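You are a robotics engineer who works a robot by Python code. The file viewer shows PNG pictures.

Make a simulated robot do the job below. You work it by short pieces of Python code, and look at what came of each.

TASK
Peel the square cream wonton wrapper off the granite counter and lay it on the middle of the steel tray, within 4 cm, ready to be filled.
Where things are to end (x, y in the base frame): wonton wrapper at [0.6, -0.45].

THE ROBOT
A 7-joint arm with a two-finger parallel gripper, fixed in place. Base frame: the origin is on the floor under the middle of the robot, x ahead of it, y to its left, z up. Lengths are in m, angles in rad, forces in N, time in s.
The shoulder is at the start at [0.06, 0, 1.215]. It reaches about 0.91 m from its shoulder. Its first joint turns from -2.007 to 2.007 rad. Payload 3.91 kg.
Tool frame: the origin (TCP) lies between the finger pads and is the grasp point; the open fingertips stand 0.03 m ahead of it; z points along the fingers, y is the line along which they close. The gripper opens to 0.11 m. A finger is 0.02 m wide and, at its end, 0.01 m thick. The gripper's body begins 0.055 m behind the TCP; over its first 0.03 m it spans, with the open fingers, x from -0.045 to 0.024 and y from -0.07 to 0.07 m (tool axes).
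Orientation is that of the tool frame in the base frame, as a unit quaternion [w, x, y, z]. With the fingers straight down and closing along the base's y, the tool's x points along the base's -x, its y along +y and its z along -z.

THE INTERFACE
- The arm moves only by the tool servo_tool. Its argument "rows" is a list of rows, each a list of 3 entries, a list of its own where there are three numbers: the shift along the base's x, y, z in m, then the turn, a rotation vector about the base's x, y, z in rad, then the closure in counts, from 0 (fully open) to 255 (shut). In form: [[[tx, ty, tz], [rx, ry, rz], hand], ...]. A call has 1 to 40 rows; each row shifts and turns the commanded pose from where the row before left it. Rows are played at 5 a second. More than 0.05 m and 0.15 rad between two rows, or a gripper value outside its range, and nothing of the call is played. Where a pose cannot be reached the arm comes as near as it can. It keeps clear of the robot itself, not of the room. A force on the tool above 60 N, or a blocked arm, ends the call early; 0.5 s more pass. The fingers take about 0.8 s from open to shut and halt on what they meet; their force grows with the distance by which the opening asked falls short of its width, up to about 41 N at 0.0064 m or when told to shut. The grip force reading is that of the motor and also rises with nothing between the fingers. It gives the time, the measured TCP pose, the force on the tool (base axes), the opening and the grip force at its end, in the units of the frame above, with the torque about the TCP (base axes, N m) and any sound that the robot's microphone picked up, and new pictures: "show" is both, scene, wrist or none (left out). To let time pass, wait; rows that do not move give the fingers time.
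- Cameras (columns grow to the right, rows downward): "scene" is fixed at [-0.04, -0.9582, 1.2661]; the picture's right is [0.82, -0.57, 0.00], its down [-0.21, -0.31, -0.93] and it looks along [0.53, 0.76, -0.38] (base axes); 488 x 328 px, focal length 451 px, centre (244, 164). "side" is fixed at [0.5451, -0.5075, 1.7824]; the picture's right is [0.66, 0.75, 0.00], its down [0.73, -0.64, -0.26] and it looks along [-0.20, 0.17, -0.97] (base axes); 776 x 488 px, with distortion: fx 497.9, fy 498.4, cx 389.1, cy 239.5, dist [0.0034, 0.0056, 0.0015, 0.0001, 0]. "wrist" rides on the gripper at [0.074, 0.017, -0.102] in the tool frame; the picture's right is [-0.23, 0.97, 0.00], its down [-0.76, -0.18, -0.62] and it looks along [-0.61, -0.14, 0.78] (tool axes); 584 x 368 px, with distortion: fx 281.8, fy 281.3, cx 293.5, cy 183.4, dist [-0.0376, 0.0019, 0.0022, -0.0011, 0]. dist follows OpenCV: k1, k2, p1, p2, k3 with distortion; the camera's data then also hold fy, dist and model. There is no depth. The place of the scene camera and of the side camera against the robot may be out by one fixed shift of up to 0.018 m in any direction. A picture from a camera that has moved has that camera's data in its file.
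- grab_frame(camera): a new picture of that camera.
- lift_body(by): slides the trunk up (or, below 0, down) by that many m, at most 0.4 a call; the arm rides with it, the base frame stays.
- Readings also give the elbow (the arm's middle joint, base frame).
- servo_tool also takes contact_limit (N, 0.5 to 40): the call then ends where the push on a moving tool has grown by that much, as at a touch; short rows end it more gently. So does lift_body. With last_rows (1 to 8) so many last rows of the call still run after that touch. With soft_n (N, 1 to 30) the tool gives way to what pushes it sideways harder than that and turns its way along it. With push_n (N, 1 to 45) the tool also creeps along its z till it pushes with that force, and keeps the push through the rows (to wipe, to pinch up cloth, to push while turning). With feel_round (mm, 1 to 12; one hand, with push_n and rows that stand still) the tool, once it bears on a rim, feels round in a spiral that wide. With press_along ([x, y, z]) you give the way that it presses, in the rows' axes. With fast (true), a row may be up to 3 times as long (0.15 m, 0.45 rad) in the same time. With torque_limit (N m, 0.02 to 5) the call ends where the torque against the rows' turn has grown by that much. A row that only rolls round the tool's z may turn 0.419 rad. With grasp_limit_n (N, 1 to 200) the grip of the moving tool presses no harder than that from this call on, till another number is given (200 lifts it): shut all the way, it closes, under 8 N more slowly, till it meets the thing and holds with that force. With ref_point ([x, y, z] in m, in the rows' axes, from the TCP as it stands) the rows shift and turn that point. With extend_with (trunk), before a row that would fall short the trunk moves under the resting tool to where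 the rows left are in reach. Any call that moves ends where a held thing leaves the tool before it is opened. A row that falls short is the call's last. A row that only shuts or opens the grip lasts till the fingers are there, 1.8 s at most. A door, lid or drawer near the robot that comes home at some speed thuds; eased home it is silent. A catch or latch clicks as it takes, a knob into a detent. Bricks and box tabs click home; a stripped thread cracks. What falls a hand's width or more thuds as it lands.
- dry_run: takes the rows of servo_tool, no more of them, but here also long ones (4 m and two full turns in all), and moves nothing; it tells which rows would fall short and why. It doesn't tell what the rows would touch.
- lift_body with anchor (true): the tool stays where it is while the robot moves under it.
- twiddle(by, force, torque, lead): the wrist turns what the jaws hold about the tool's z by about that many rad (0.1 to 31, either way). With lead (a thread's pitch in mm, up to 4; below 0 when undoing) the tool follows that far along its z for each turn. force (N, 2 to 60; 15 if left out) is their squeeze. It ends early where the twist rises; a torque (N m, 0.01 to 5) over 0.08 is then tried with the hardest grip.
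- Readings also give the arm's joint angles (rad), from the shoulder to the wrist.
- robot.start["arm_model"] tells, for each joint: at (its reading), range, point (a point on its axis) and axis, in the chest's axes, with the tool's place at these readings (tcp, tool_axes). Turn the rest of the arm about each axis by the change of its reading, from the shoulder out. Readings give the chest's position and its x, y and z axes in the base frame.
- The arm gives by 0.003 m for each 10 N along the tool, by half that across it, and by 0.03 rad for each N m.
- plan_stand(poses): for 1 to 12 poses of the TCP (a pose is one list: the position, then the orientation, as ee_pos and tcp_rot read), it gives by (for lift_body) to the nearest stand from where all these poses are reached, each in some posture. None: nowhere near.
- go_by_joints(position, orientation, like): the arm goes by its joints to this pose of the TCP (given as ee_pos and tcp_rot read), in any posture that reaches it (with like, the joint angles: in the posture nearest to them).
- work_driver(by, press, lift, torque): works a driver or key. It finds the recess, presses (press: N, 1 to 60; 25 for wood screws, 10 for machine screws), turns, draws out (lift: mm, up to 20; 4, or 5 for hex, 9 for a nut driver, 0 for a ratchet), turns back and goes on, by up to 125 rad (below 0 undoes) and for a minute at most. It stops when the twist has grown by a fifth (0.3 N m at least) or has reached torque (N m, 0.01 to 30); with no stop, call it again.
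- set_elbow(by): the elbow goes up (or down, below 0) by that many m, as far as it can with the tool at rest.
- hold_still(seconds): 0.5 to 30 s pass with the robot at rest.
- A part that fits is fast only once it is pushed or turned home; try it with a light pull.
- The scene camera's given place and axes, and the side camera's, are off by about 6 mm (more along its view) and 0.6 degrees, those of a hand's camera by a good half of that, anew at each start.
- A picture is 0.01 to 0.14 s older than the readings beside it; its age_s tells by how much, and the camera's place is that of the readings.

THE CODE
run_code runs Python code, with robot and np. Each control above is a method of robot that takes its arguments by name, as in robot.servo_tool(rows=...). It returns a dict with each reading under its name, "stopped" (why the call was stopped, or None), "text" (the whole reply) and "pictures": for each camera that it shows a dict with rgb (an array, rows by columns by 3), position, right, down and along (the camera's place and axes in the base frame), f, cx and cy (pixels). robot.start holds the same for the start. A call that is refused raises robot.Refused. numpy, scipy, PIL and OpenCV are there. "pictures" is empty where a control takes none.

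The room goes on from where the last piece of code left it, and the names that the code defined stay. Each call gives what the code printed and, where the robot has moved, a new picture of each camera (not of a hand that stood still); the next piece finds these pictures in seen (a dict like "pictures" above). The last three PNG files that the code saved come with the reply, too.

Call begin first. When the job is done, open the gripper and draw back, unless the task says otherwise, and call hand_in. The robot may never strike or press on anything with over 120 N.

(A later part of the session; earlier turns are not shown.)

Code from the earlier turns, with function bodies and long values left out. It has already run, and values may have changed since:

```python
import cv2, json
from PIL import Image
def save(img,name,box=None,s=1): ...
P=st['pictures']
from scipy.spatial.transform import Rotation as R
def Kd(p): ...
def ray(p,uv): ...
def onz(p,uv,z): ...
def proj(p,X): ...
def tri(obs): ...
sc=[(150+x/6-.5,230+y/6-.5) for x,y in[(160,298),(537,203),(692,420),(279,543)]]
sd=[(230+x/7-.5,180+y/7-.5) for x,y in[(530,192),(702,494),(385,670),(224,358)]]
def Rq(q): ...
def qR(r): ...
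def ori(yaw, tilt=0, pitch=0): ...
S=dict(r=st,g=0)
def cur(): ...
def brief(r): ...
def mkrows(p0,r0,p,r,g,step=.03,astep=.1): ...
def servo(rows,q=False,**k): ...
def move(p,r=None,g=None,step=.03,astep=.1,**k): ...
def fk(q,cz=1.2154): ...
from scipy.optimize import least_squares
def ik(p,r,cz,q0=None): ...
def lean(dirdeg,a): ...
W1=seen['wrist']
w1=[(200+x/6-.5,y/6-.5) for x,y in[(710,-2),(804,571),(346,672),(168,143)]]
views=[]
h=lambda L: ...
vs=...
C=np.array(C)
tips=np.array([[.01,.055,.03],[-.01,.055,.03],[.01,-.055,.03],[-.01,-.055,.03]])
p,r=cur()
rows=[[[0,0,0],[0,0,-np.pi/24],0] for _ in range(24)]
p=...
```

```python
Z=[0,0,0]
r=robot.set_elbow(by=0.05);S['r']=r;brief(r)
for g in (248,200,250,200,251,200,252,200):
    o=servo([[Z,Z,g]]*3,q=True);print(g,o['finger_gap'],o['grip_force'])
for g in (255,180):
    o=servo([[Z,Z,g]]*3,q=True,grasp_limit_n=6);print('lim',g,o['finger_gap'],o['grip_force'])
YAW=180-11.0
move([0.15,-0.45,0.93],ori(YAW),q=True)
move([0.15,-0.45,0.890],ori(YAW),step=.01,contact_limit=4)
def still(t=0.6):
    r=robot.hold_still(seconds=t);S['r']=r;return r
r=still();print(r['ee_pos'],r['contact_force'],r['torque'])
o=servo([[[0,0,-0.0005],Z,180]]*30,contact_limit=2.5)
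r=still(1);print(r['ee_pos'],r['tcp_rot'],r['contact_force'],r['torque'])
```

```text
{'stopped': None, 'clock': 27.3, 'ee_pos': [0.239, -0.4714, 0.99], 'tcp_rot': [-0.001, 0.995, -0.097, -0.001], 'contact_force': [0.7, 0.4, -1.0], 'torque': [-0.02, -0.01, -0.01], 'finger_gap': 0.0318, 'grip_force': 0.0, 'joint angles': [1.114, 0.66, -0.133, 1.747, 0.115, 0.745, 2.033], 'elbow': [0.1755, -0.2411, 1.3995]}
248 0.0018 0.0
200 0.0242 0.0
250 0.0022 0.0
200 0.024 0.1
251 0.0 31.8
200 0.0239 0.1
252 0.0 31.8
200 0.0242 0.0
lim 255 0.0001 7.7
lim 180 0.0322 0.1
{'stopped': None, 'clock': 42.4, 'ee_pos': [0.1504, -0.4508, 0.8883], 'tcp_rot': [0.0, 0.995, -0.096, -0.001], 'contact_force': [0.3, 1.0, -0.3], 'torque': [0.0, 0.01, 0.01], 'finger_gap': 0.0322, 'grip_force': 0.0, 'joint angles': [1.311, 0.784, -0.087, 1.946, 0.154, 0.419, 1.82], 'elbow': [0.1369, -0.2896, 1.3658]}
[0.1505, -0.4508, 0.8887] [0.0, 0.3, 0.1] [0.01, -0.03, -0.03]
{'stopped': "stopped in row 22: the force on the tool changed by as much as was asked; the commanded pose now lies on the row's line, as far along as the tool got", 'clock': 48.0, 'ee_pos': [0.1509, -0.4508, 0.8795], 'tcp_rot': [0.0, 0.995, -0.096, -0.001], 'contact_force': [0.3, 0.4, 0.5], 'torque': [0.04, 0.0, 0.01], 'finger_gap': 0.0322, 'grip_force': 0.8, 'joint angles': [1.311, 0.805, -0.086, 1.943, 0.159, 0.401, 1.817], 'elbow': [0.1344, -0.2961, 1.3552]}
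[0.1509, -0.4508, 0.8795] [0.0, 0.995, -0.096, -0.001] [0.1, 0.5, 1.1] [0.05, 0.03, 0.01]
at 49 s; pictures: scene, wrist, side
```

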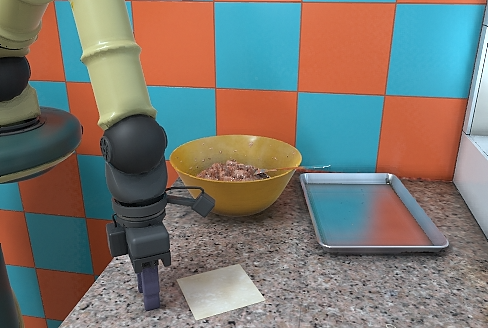

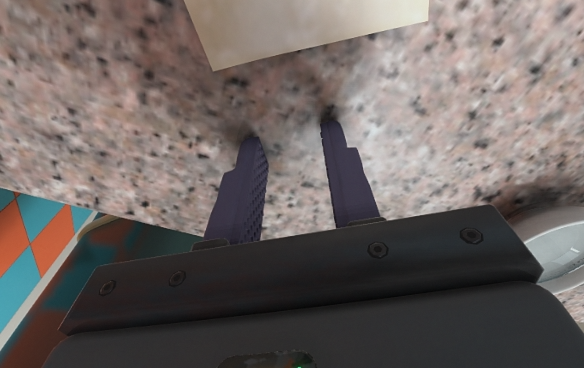

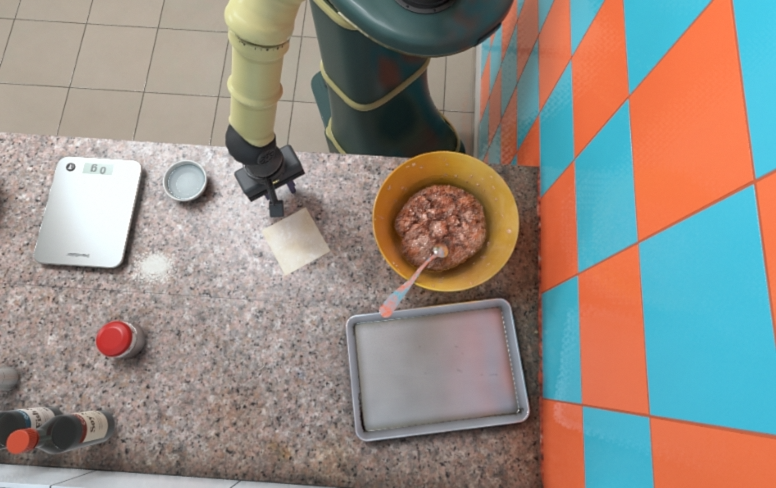

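```python
move([0.15,-0.45,0.93],ori(YAW),step=.015,q=True)
def fixcam(p,uvs,Xs):
    def mk(x):
        q=dict(p);Rm=R.from_rotvec(x[3:])
        q['position']=p['position']+x[:3]
        for k in('right','down','along'):q[k]=Rm.apply(p[k])
        return q
    s=least_squares(lambda x:np.r_[(proj(mk(x),Xs)-np.array(uvs)).ravel()/0.5,x[:3]/.012,x[3:]/.007],np.zeros(6));print(s.x);return mk(s.x)
SC=fixcam(P['scene'],sc,C);SD=fixcam(P['side'],sd,C)
c3=lambda x,y:(300+x/3-.5,130+y/3-.5)
print('spoon tip',tri([(SC,(330,166.5)),(SD,c3(252,560))]))
for nm,a,b in [('tl',(321,248),c3(143,565)),('tr',(301,174),c3(620,510)),('br',(394,174),c3(684,868)),('bl',(447,246),c3(180,928))]:print(nm,tri([(SC,a),(SD,b)]))
fl=np.array([onz(SD,c3(*u),0.852) for u in [(163,580),(603,530),(657,848),(195,903)]]);print(fl,fl.mean(0))
rim_sd=[c3(*u) for u in[(218,270),(435,62),(657,280),(440,484),(280,125),(590,125),(590,425),(280,420)]]
rim_sc=[(169,158),(302,158),(236,135),(236,183)]
th=np.linspace(0,2*np.pi,720)
def f(x):
    X=np.c_[x[0]+x[3]*np.cos(th),x[1]+x[3]*np.sin(th),np.full_like(th,x[2])]
    a=proj(SD,X);b=proj(SC,X)
    return [np.linalg.norm(a-u,axis=1).min() for u in rim_sd]+[np.linalg.norm(b-u,axis=1).min() for u in rim_sc]
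s=least_squares(f,[.42,-.27,.955,.13],diff_step=1e-3);BOWL=s.x;print('bowl',s.x,s.fun)
print('wall',onz(SD,(540,167),.85),onz(SD,(541,450),.85),onz(SC,(452,181),.85),onz(SC,(182,178),.85))
```

```text
[ 0.0083  0.0044  0.0017 -0.0001  0.002  -0.0026]
[ 0.0053 -0.0082 -0.0026 -0.0032  0.0002 -0.    ]
spoon tip (array([ 0.4782, -0.4672,  0.9799]), [0.0007056831381016204, 0.0007056831381017193])
tl (array([ 0.426 , -0.5117,  0.8644]), [0.00020715119919942611, 0.00020715119919956064])
tr (array([ 0.5936, -0.2713,  0.8676]), [0.0011899710145602393, 0.0011899710145601586])
br (array([ 0.7644, -0.3885,  0.8666]), [0.0008502970587119965, 0.000850297058712074])
bl (array([ 0.5972, -0.6268,  0.8657]), [0.0007966579789793129, 0.0007966579789790657])
[[ 0.4393 -0.5081  0.852 ]
 [ 0.5954 -0.2829  0.852 ]
 [ 0.7492 -0.3899  0.852 ]
 [ 0.5937 -0.6138  0.852 ]] [ 0.5944 -0.4487  0.852 ]
bowl [ 0.418  -0.273   0.9508  0.1276] [0.2581 0.7055 0.0814 0.2148 0.4939 0.5919 1.2007 0.7461 0.6422 1.128
 0.4125 0.0685]
wall [ 0.4484 -0.0268  0.85  ] [ 0.8189 -0.4041  0.85  ] [ 0.8717 -0.4652  0.85  ] [ 0.385  -0.1049  0.85  ]
at 50 s; pictures: scene, wrist, side
```

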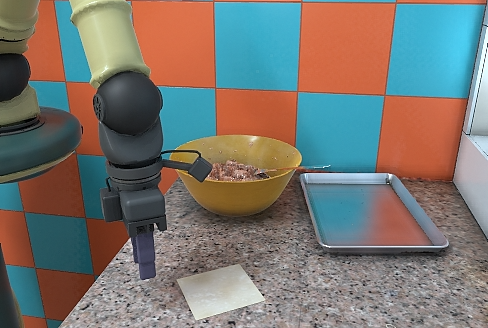

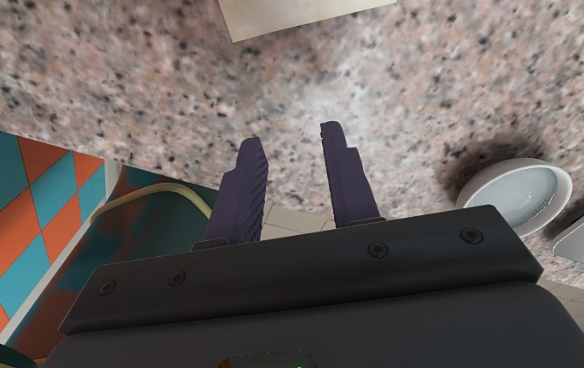

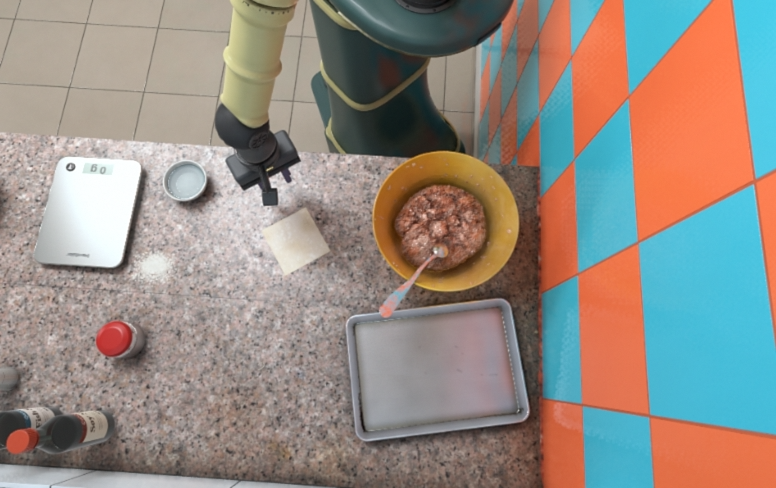

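```python
E=(C[0]+C[1])/2; ed=(C[1]-C[0]);ed[2]=0;ed/=np.linalg.norm(ed); n_in=np.array([ed[1],-ed[0],0]);print(E,ed,n_in,np.degrees(np.arctan2(ed[1],ed[0])))
G=E+n_in*0.024
move([G[0],G[1],0.93],ori(YAW),q=True);still()
va=robot.grab_frame(camera='wrist')['pictures']['wrist']
move([G[0],G[1],0.889],ori(YAW),step=.01,contact_limit=4);still()
vb=robot.grab_frame(camera='wrist')['pictures']['wrist']
def mark(v,Xs,name,box=None,s=2):
    im=cv2.resize(np.ascontiguousarray(v['rgb']),None,fx=s,fy=s,interpolation=cv2.INTER_CUBIC)
    for u in proj(v,Xs): cv2.circle(im,(int((u[0]+.5)*s),int((u[1]+.5)*s)),3,(255,0,0),1)
    im=Image.fromarray(im)
    if box: im=im.crop([b*s for b in box])
    im.save(name)
mark(va,C,'a.png');mark(vb,C,'b.png')
```

```text
[ 0.2537 -0.4449  0.8508] [ 0.9823 -0.1871  0.    ] [-0.1871 -0.9823  0.    ] -10.783372584072634
{'stopped': None, 'clock': 54.6, 'ee_pos': [0.2487, -0.4659, 0.8885], 'tcp_rot': [0.0, 0.996, -0.095, -0.001], 'contact_force': [0.9, 0.0, 0.8], 'torque': [-0.03, 0.02, -0.01], 'finger_gap': 0.0322, 'grip_force': 0.1, 'joint angles': [1.1, 0.846, -0.126, 1.775, 0.185, 0.534, 1.991], 'elbow': [0.199, -0.2833, 1.3445]}
at 55 s; pictures: scene, wrist, side, a.png, b.png
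```

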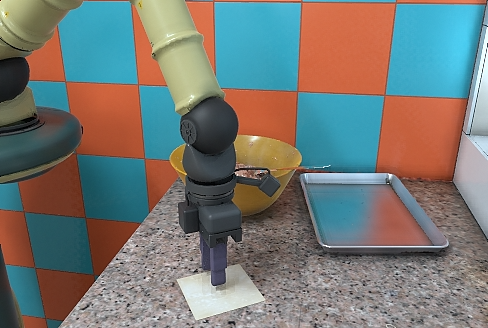

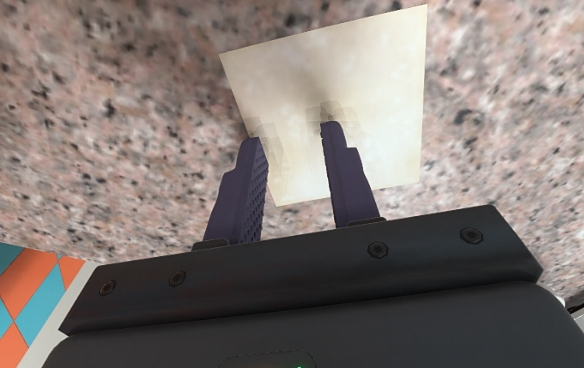

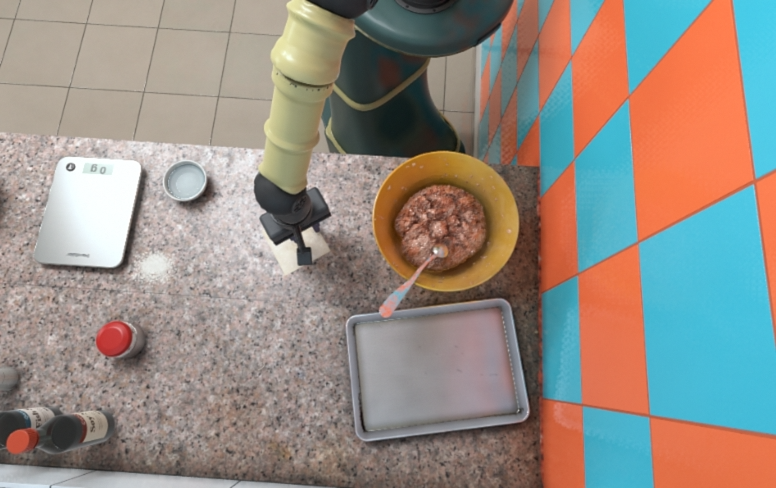

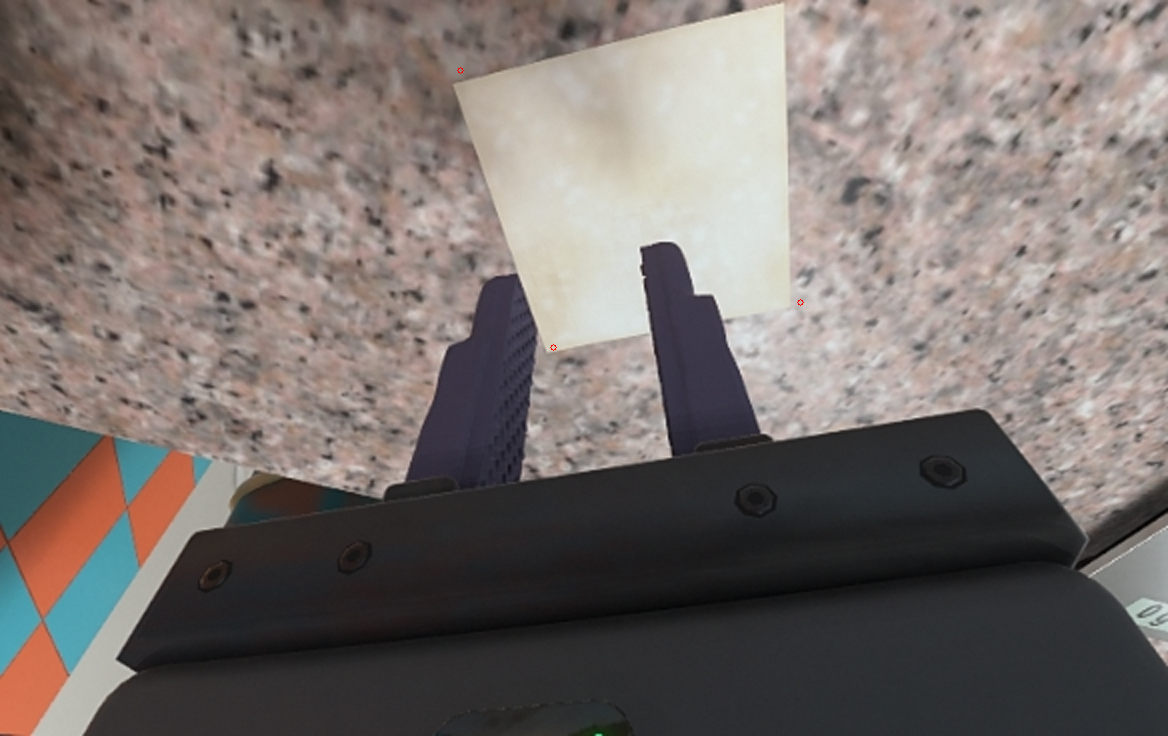

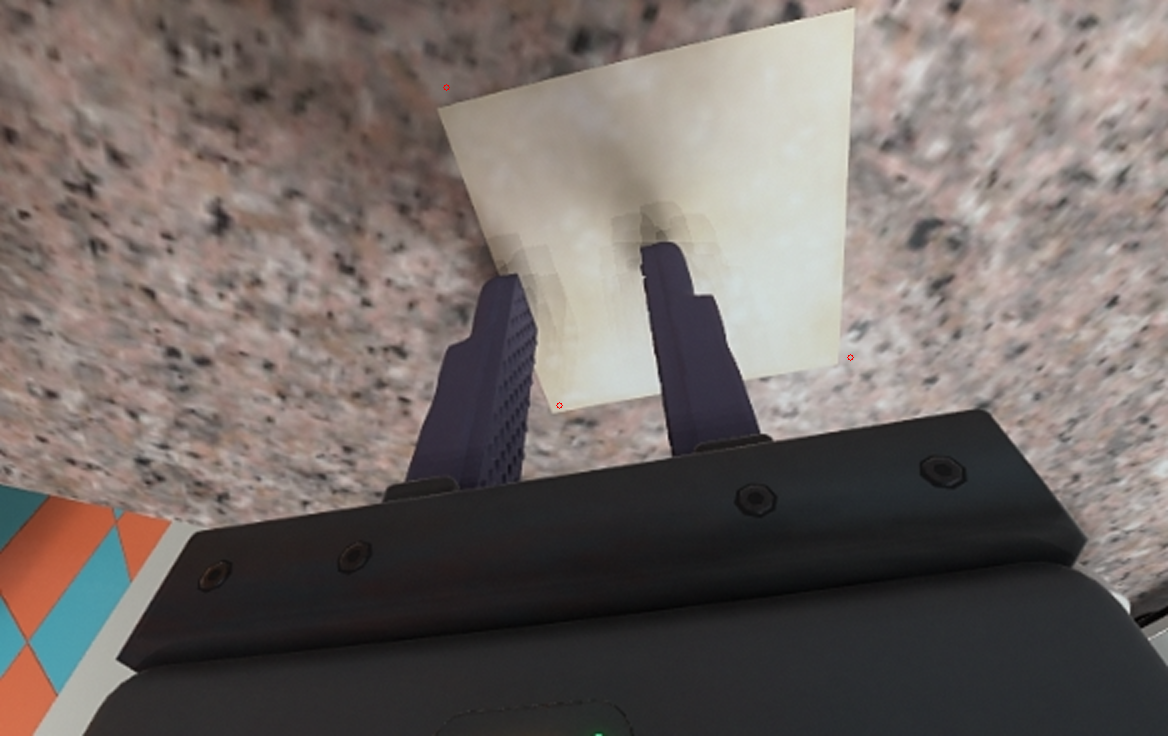

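```python
C2=np.array([onz(vb,u,0.851) for u in h([(553,412),(438,109),(855,8),(839,364)])]);print(C2-C)
Cm=(C+C2)/2;E=(Cm[0]+Cm[1])/2;G=E+n_in*0.024;print(G)
move([G[0],G[1],0.886],ori(YAW),step=.002);still()
o=servo([[[0,0,-0.0005],Z,180]]*16,contact_limit=3)
r=still(1);print(r['ee_pos'],r['tcp_rot'],r['contact_force'],r['torque'])
def shot(name,box=(150,0,460,240),s=4,cam='wrist'):
    v=robot.grab_frame(camera=cam)['pictures'][cam];save(v['rgb'],name,box,s);return v
v=shot('a.png')
```

```text
[[-0.0018  0.0034 -0.0002]
 [-0.0033  0.0042  0.0005]
 [-0.0026  0.0046 -0.    ]
 [-0.0016  0.0037 -0.0004]]
[ 0.2479 -0.4665  0.8509]
{'stopped': None, 'clock': 56.8, 'ee_pos': [0.2483, -0.4659, 0.8851], 'tcp_rot': [0.0, 0.995, -0.096, 0.0], 'contact_force': [0.0, 0.2, -0.2], 'torque': [-0.03, 0.01, 0.01], 'finger_gap': 0.0322, 'grip_force': 0.0, 'joint angles': [1.098, 0.853, -0.124, 1.775, 0.188, 0.525, 1.99], 'elbow': [0.1974, -0.2844, 1.3418]}
{'stopped': "stopped in row 13: the force on the tool changed by as much as was asked; the commanded pose now lies on the row's line, as far along as the tool got", 'clock': 60.6, 'ee_pos': [0.2481, -0.4683, 0.8815], 'tcp_rot': [0.0, 0.995, -0.096, 0.0], 'contact_force': [-0.4, -0.1, 1.9], 'torque': [0.02, -0.05, 0.02], 'finger_gap': 0.0322, 'grip_force': 0.0, 'joint angles': [1.098, 0.864, -0.124, 1.772, 0.19, 0.518, 1.986], 'elbow': [0.1981, -0.2882, 1.3404]}
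[0.249, -0.4673, 0.881] [0.0, 0.995, -0.095, 0.0] [0.2, 0.2, 0.6] [-0.04, -0.01, 0.02]
at 62 s; pictures: scene, wrist, side, a.png
```

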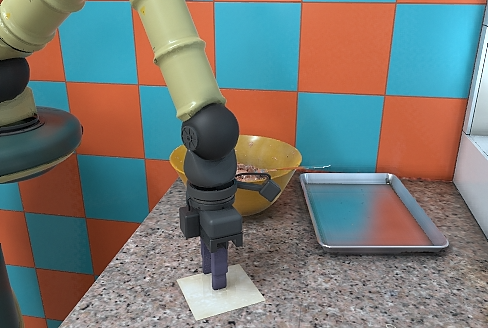

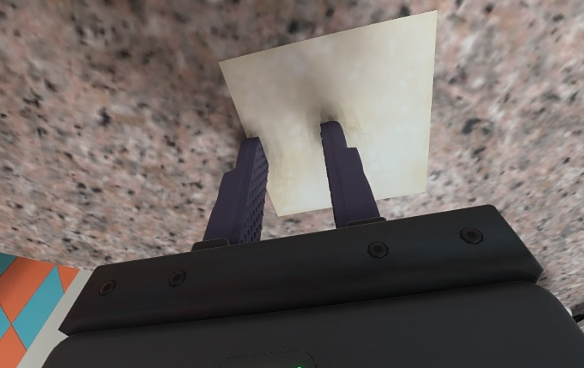

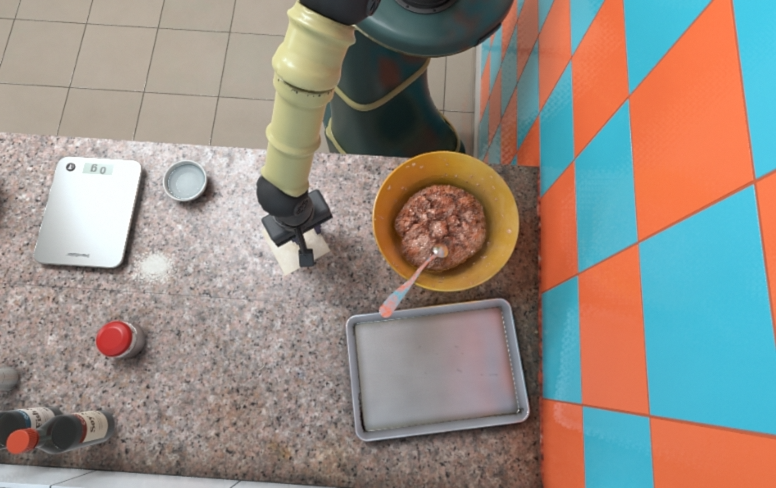

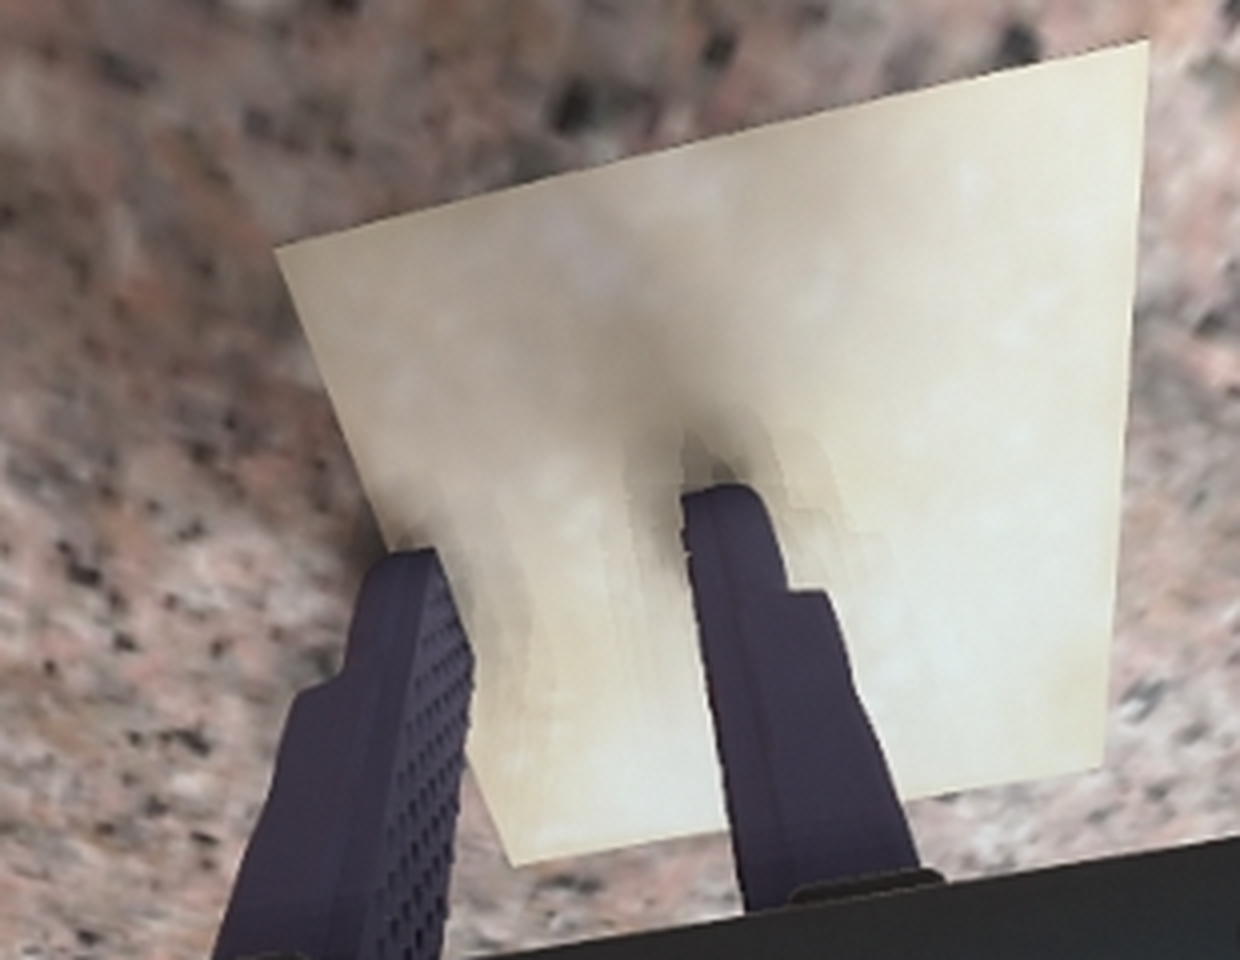

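```python
o=servo([[Z,Z,180]]*5,push_n=3,grasp_limit_n=20)
o=servo([[Z,Z,g] for g in (190,200,210,210,210)],push_n=3)
r=still(.6);print(r['ee_pos'],r['contact_force'],r['torque'],r['finger_gap'],r['grip_force'])
v=shot('a.png');v=shot('b.png',(150,230,310,328),6,'scene')
```

```text
{'stopped': None, 'clock': 62.7, 'ee_pos': [0.2491, -0.4673, 0.881], 'tcp_rot': [0.0, 0.995, -0.096, 0.0], 'contact_force': [-0.4, 0.9, 2.9], 'torque': [0.0, 0.01, 0.03], 'finger_gap': 0.0322, 'grip_force': 0.0, 'joint angles': [1.1, 0.864, -0.126, 1.772, 0.192, 0.518, 1.986], 'elbow': [0.1999, -0.286, 1.3391]}
{'stopped': None, 'clock': 64.8, 'ee_pos': [0.2495, -0.4672, 0.881], 'tcp_rot': [0.0, 0.995, -0.096, 0.0], 'contact_force': [-0.9, 0.9, 1.2], 'torque': [-0.04, 0.0, -0.03], 'finger_gap': 0.018, 'grip_force': 0.1, 'joint angles': [1.1, 0.862, -0.124, 1.773, 0.194, 0.517, 1.984], 'elbow': [0.1999, -0.286, 1.3391]}
[0.2494, -0.4672, 0.8818] [0.5, -0.1, 1.0] [0.02, 0.0, 0.07] 0.0209 0.0
at 66 s; pictures: scene, wrist, side, a.png, b.png
```

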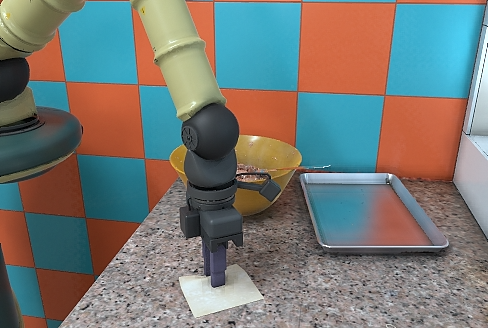

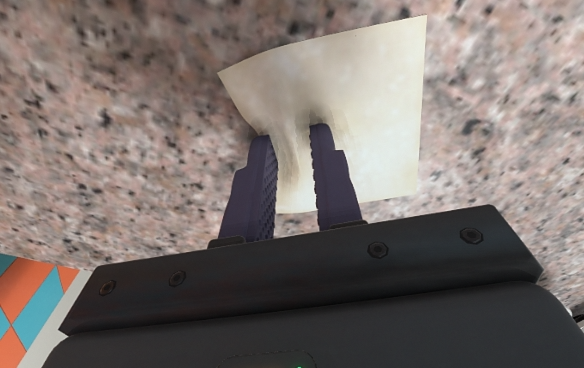

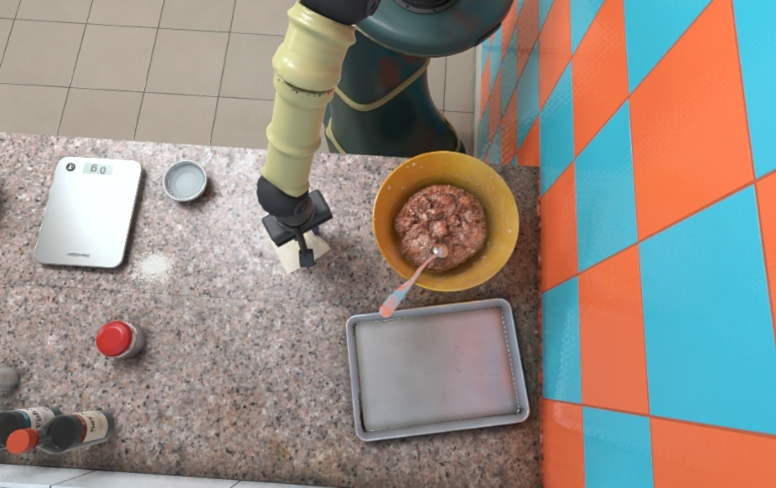

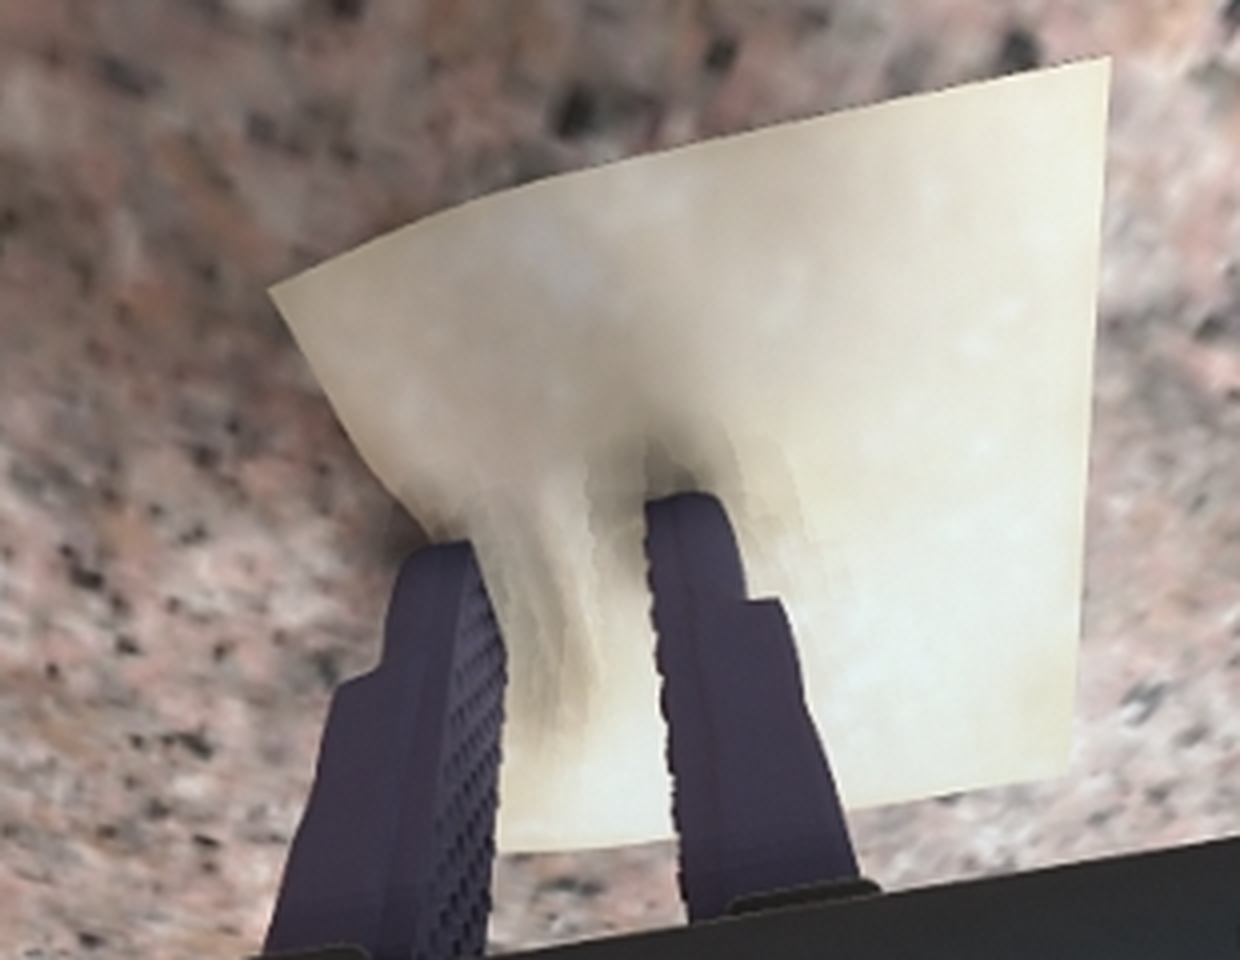

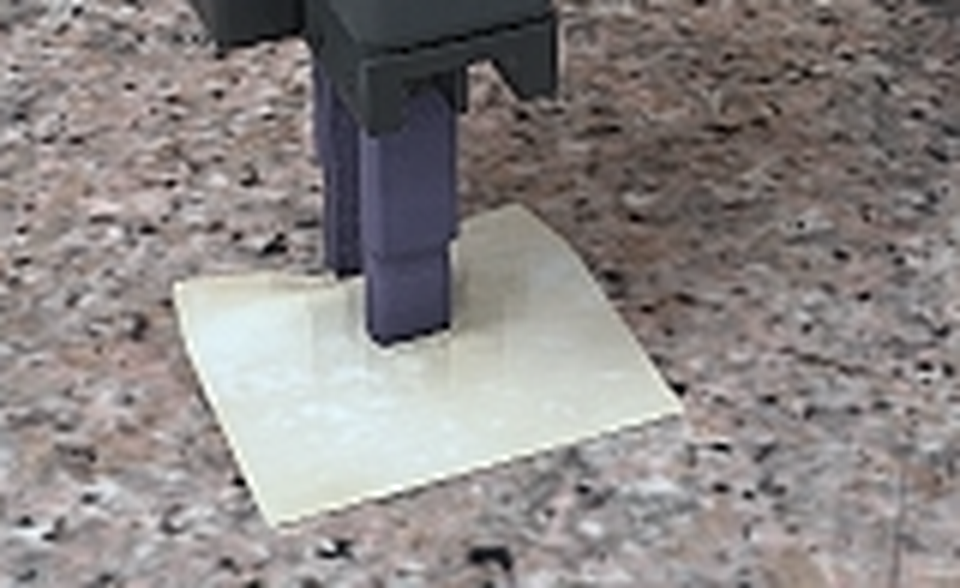

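```python
o=servo([[Z,Z,210]]*3+[[Z,Z,g] for g in (222,234)],push_n=3,grasp_limit_n=7)
v=shot('a.png')
o=servo([[Z,Z,255]]*3,grasp_limit_n=7)
r=still(.6);print(r['ee_pos'],r['contact_force'],r['torque'],r['finger_gap'],r['grip_force'])
v=shot('b.png');v=shot('c.png',(150,230,310,328),6,'scene')
```

```text
{'stopped': None, 'clock': 67.5, 'ee_pos': [0.2496, -0.4667, 0.8818], 'tcp_rot': [0.0, 0.995, -0.097, 0.002], 'contact_force': [-1.3, -0.3, 2.9], 'torque': [0.0, 0.06, 0.04], 'finger_gap': 0.008, 'grip_force': 1.3, 'joint angles': [1.1, 0.862, -0.124, 1.775, 0.195, 0.515, 1.983], 'elbow': [0.1999, -0.286, 1.3391]}
{'stopped': None, 'clock': 68.4, 'ee_pos': [0.25, -0.4656, 0.8816], 'tcp_rot': [0.0, 0.995, -0.097, 0.002], 'contact_force': [0.8, -0.7, 3.1], 'torque': [-0.01, -0.02, 0.01], 'finger_gap': 0.002, 'grip_force': 41.0, 'joint angles': [1.101, 0.862, -0.124, 1.775, 0.197, 0.515, 1.981], 'elbow': [0.1999, -0.286, 1.3391]}
[0.2504, -0.4653, 0.8816] [-0.3, -0.2, 3.8] [-0.02, 0.02, 0.02] 0.0024 10.2
at 69 s; pictures: scene, wrist, side, a.png, b.png, c.png
```

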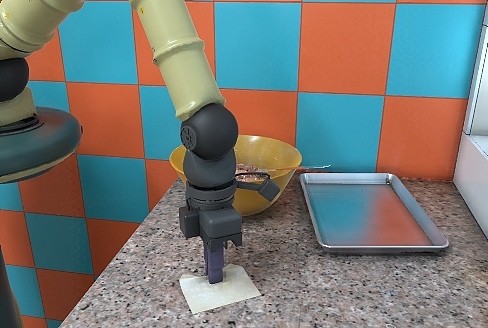

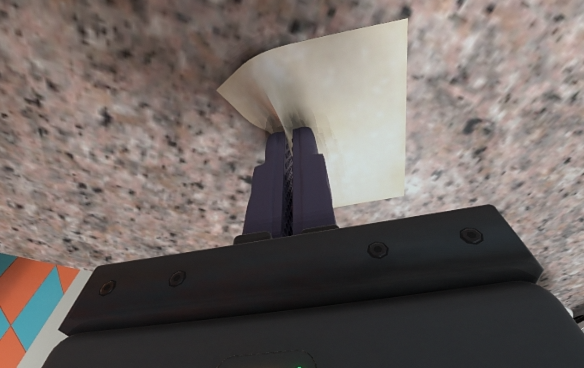

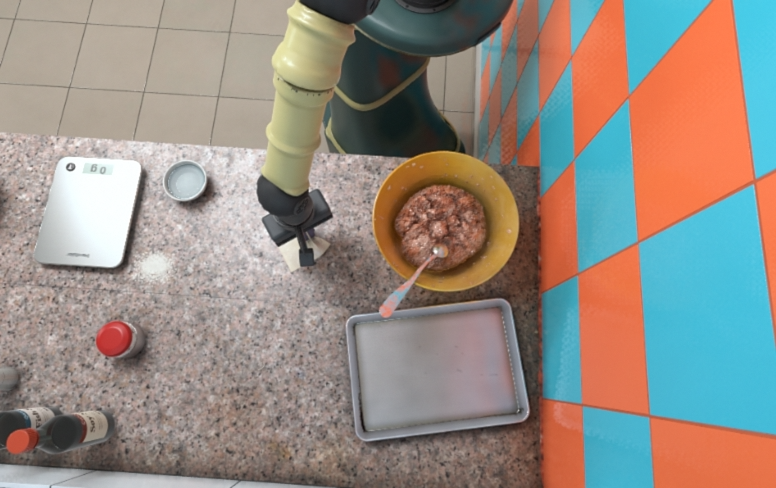

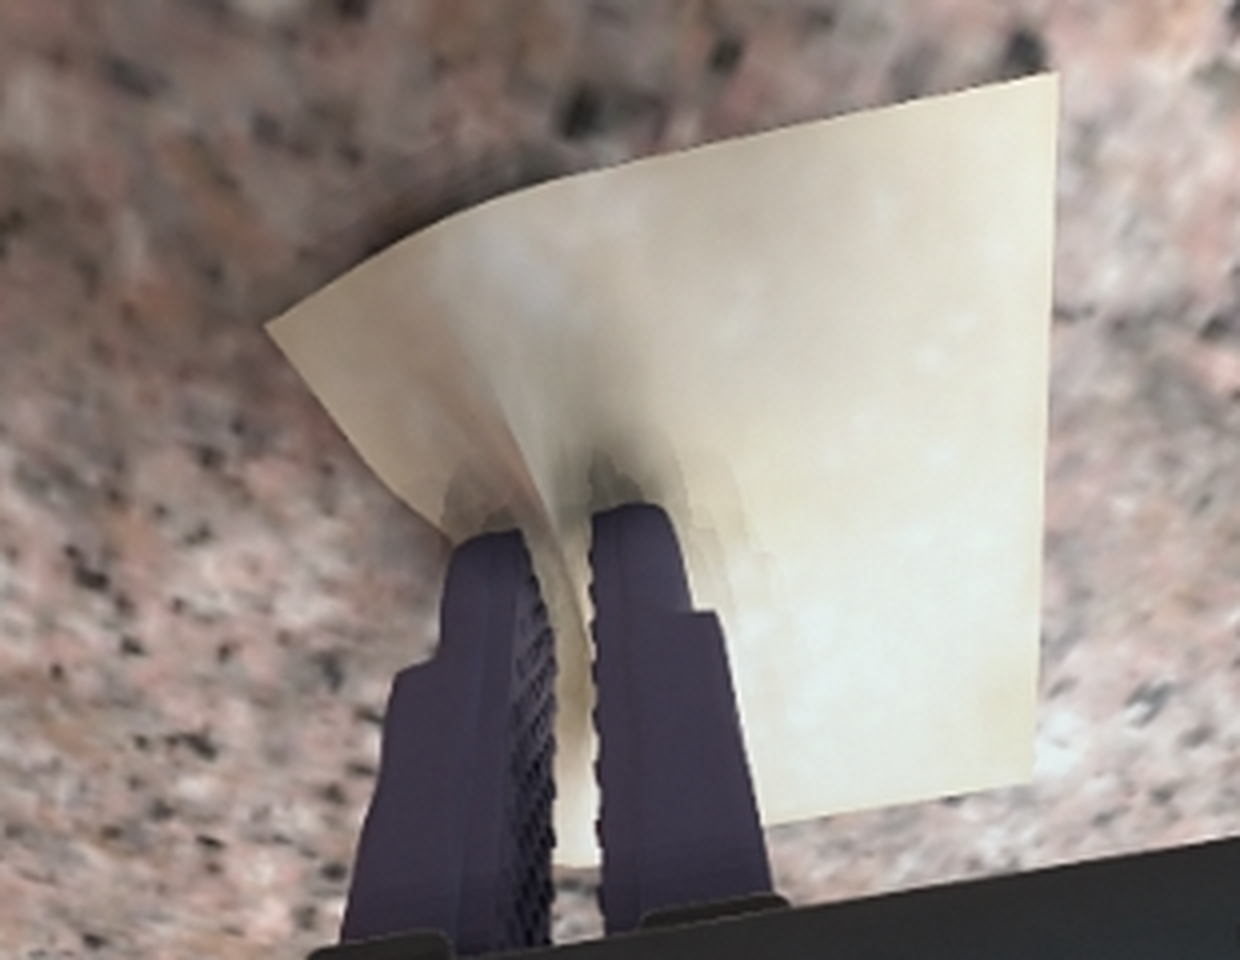

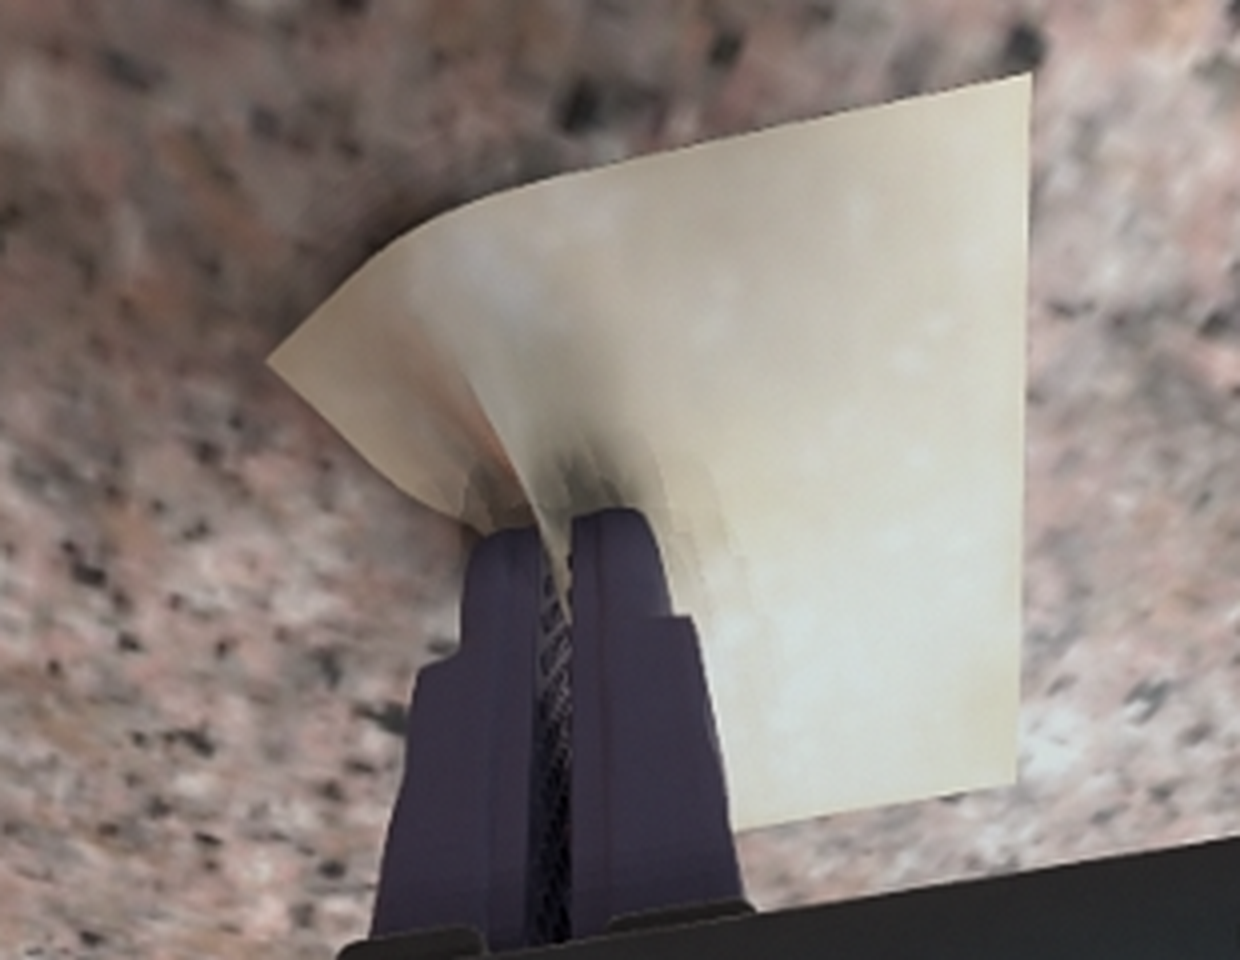

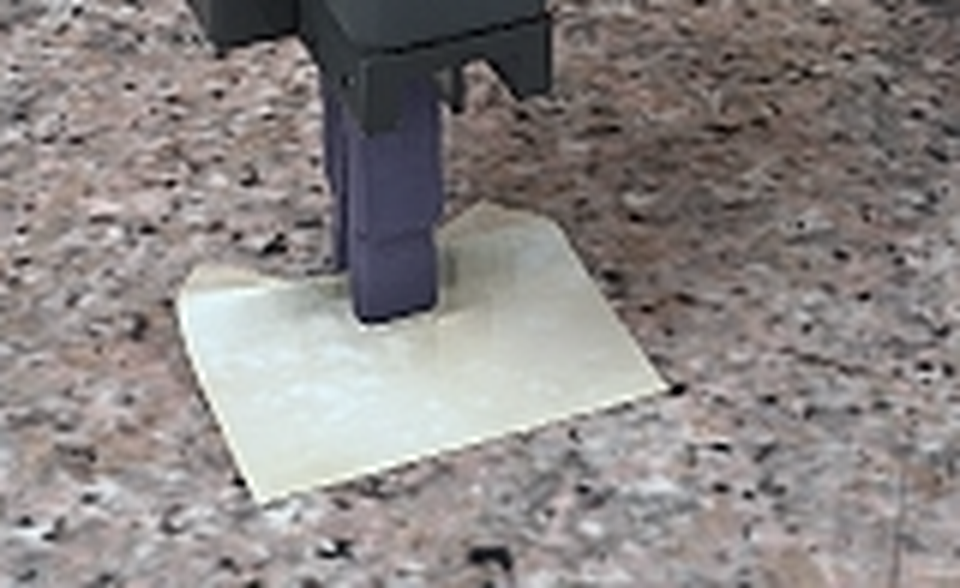

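```python
o=servo([[[0,0,0.002],Z,255]]*5+[[(n_in*0.001+[0,0,0.003]).tolist(),Z,255]]*7)
v=shot('a.png');v=shot('b.png',(150,210,310,328),6,'scene')
```

```text
{'stopped': None, 'clock': 71.7, 'ee_pos': [0.2483, -0.473, 0.9113], 'tcp_rot': [0.0, 0.995, -0.097, 0.002], 'contact_force': [0.0, 0.4, 0.4], 'torque': [0.0, -0.01, 0.0], 'finger_gap': 0.0024, 'grip_force': 9.6, 'joint angles': [1.098, 0.812, -0.143, 1.754, 0.192, 0.586, 1.977], 'elbow': [0.194, -0.2727, 1.3535]}
at 72 s; pictures: scene, wrist, side, a.png, b.png
```

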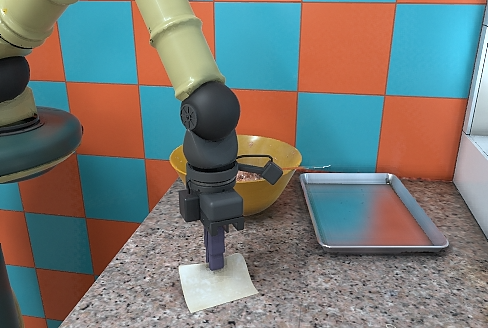

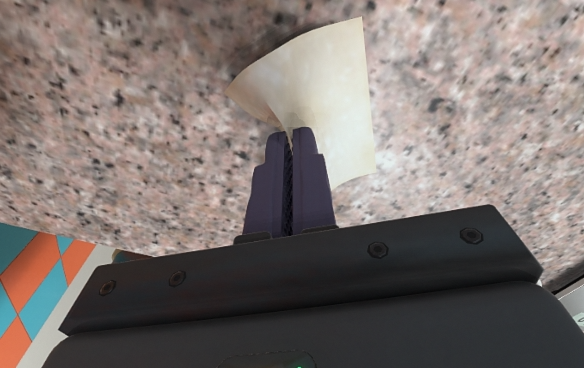

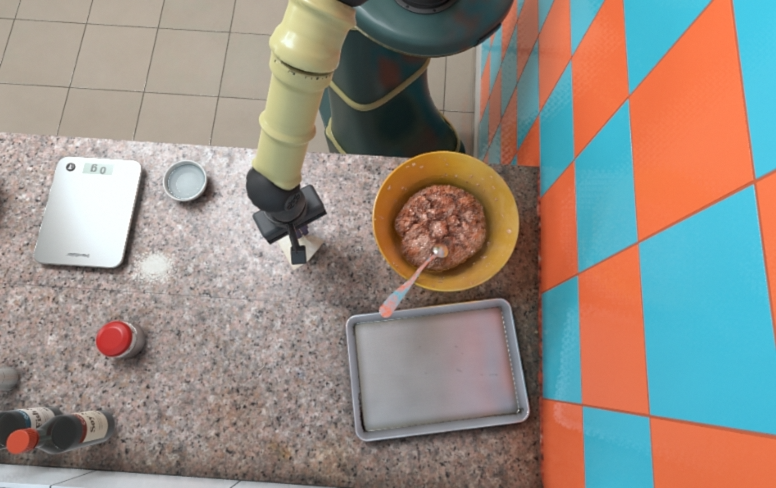

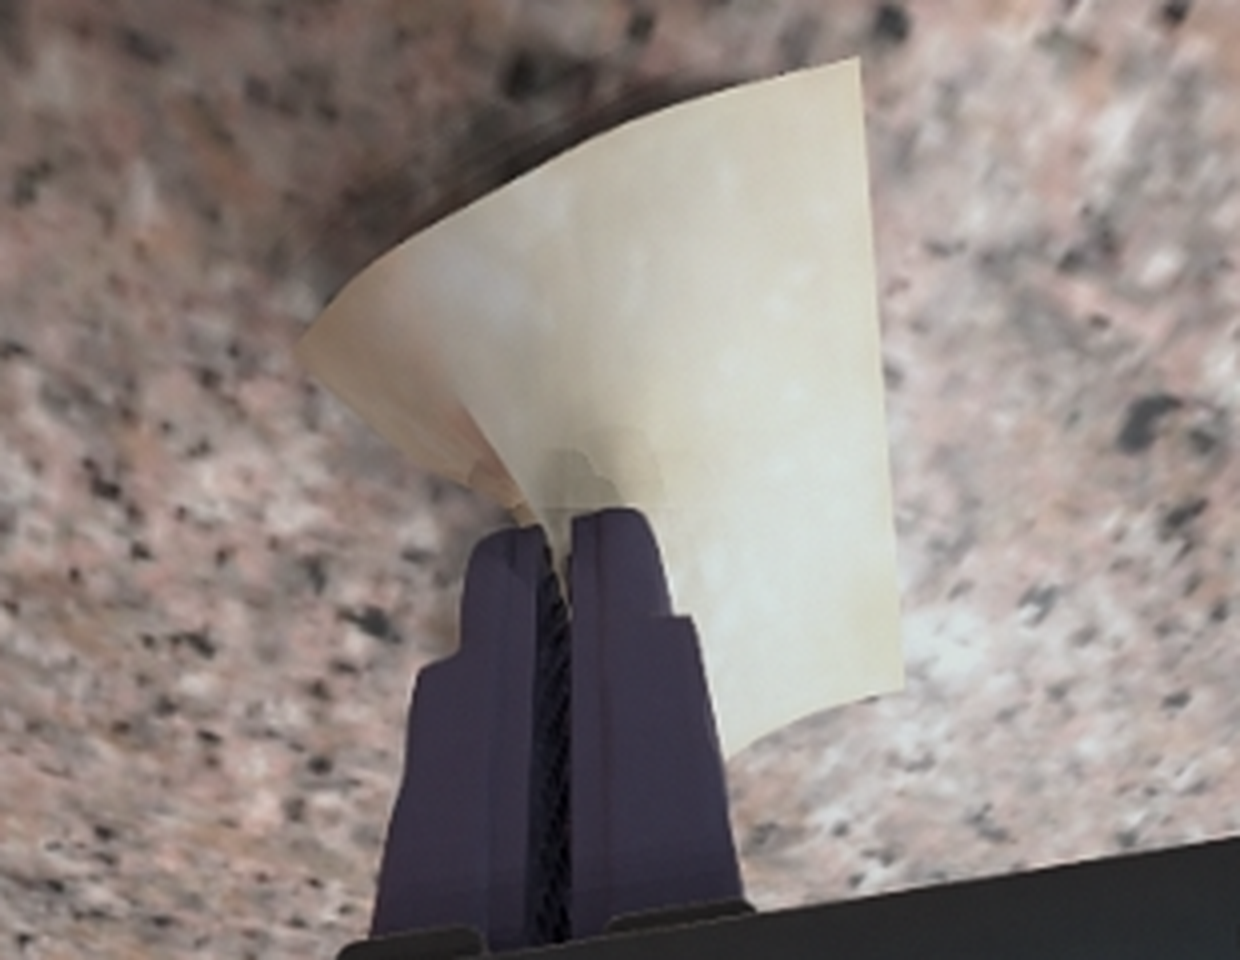

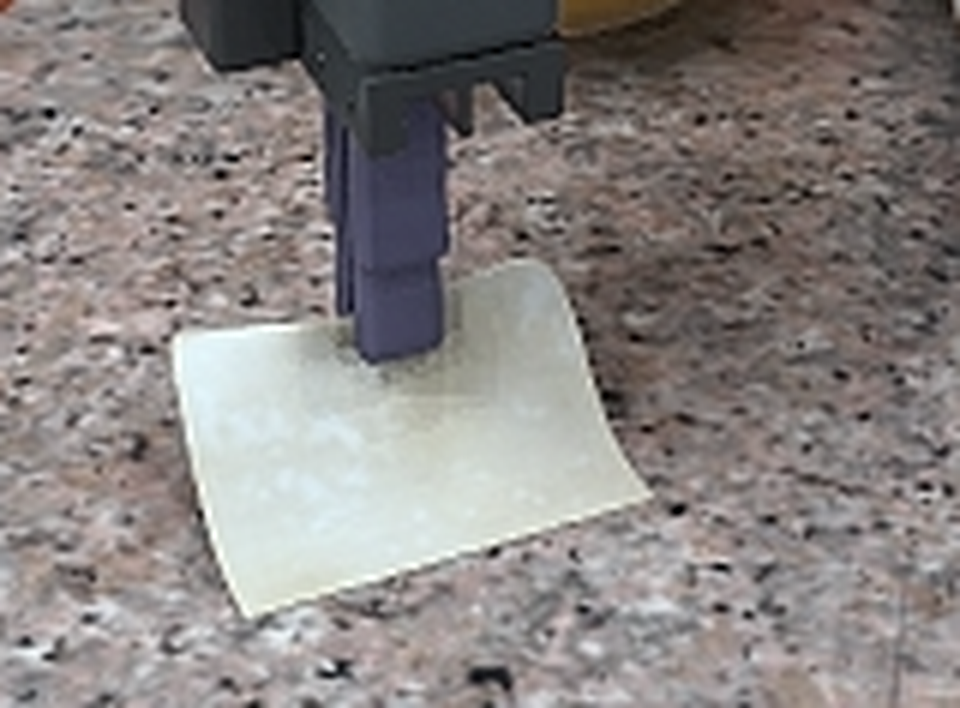

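```python
o=servo([[(n_in*0.002+[0,0,0.005]).tolist(),Z,255]]*8+[[[0,0,0.008],Z,255]]*5)
still(.6)
v=shot('a.png');v=shot('b.png',(140,170,310,328),6,'scene')
print(S['r']['chest position'])
```

```text
{'stopped': None, 'clock': 75.2, 'ee_pos': [0.2437, -0.4915, 0.9916], 'tcp_rot': [0.0, 0.995, -0.098, 0.002], 'contact_force': [0.3, 0.0, 0.0], 'torque': [-0.01, 0.0, -0.05], 'finger_gap': 0.0024, 'grip_force': 9.6, 'joint angles': [1.086, 0.698, -0.19, 1.665, 0.176, 0.794, 1.979], 'elbow': [0.1819, -0.2492, 1.3882]}
[0.0002, -0.0002, 1.1139]
at 77 s; pictures: scene, wrist, side, a.png, b.png
```

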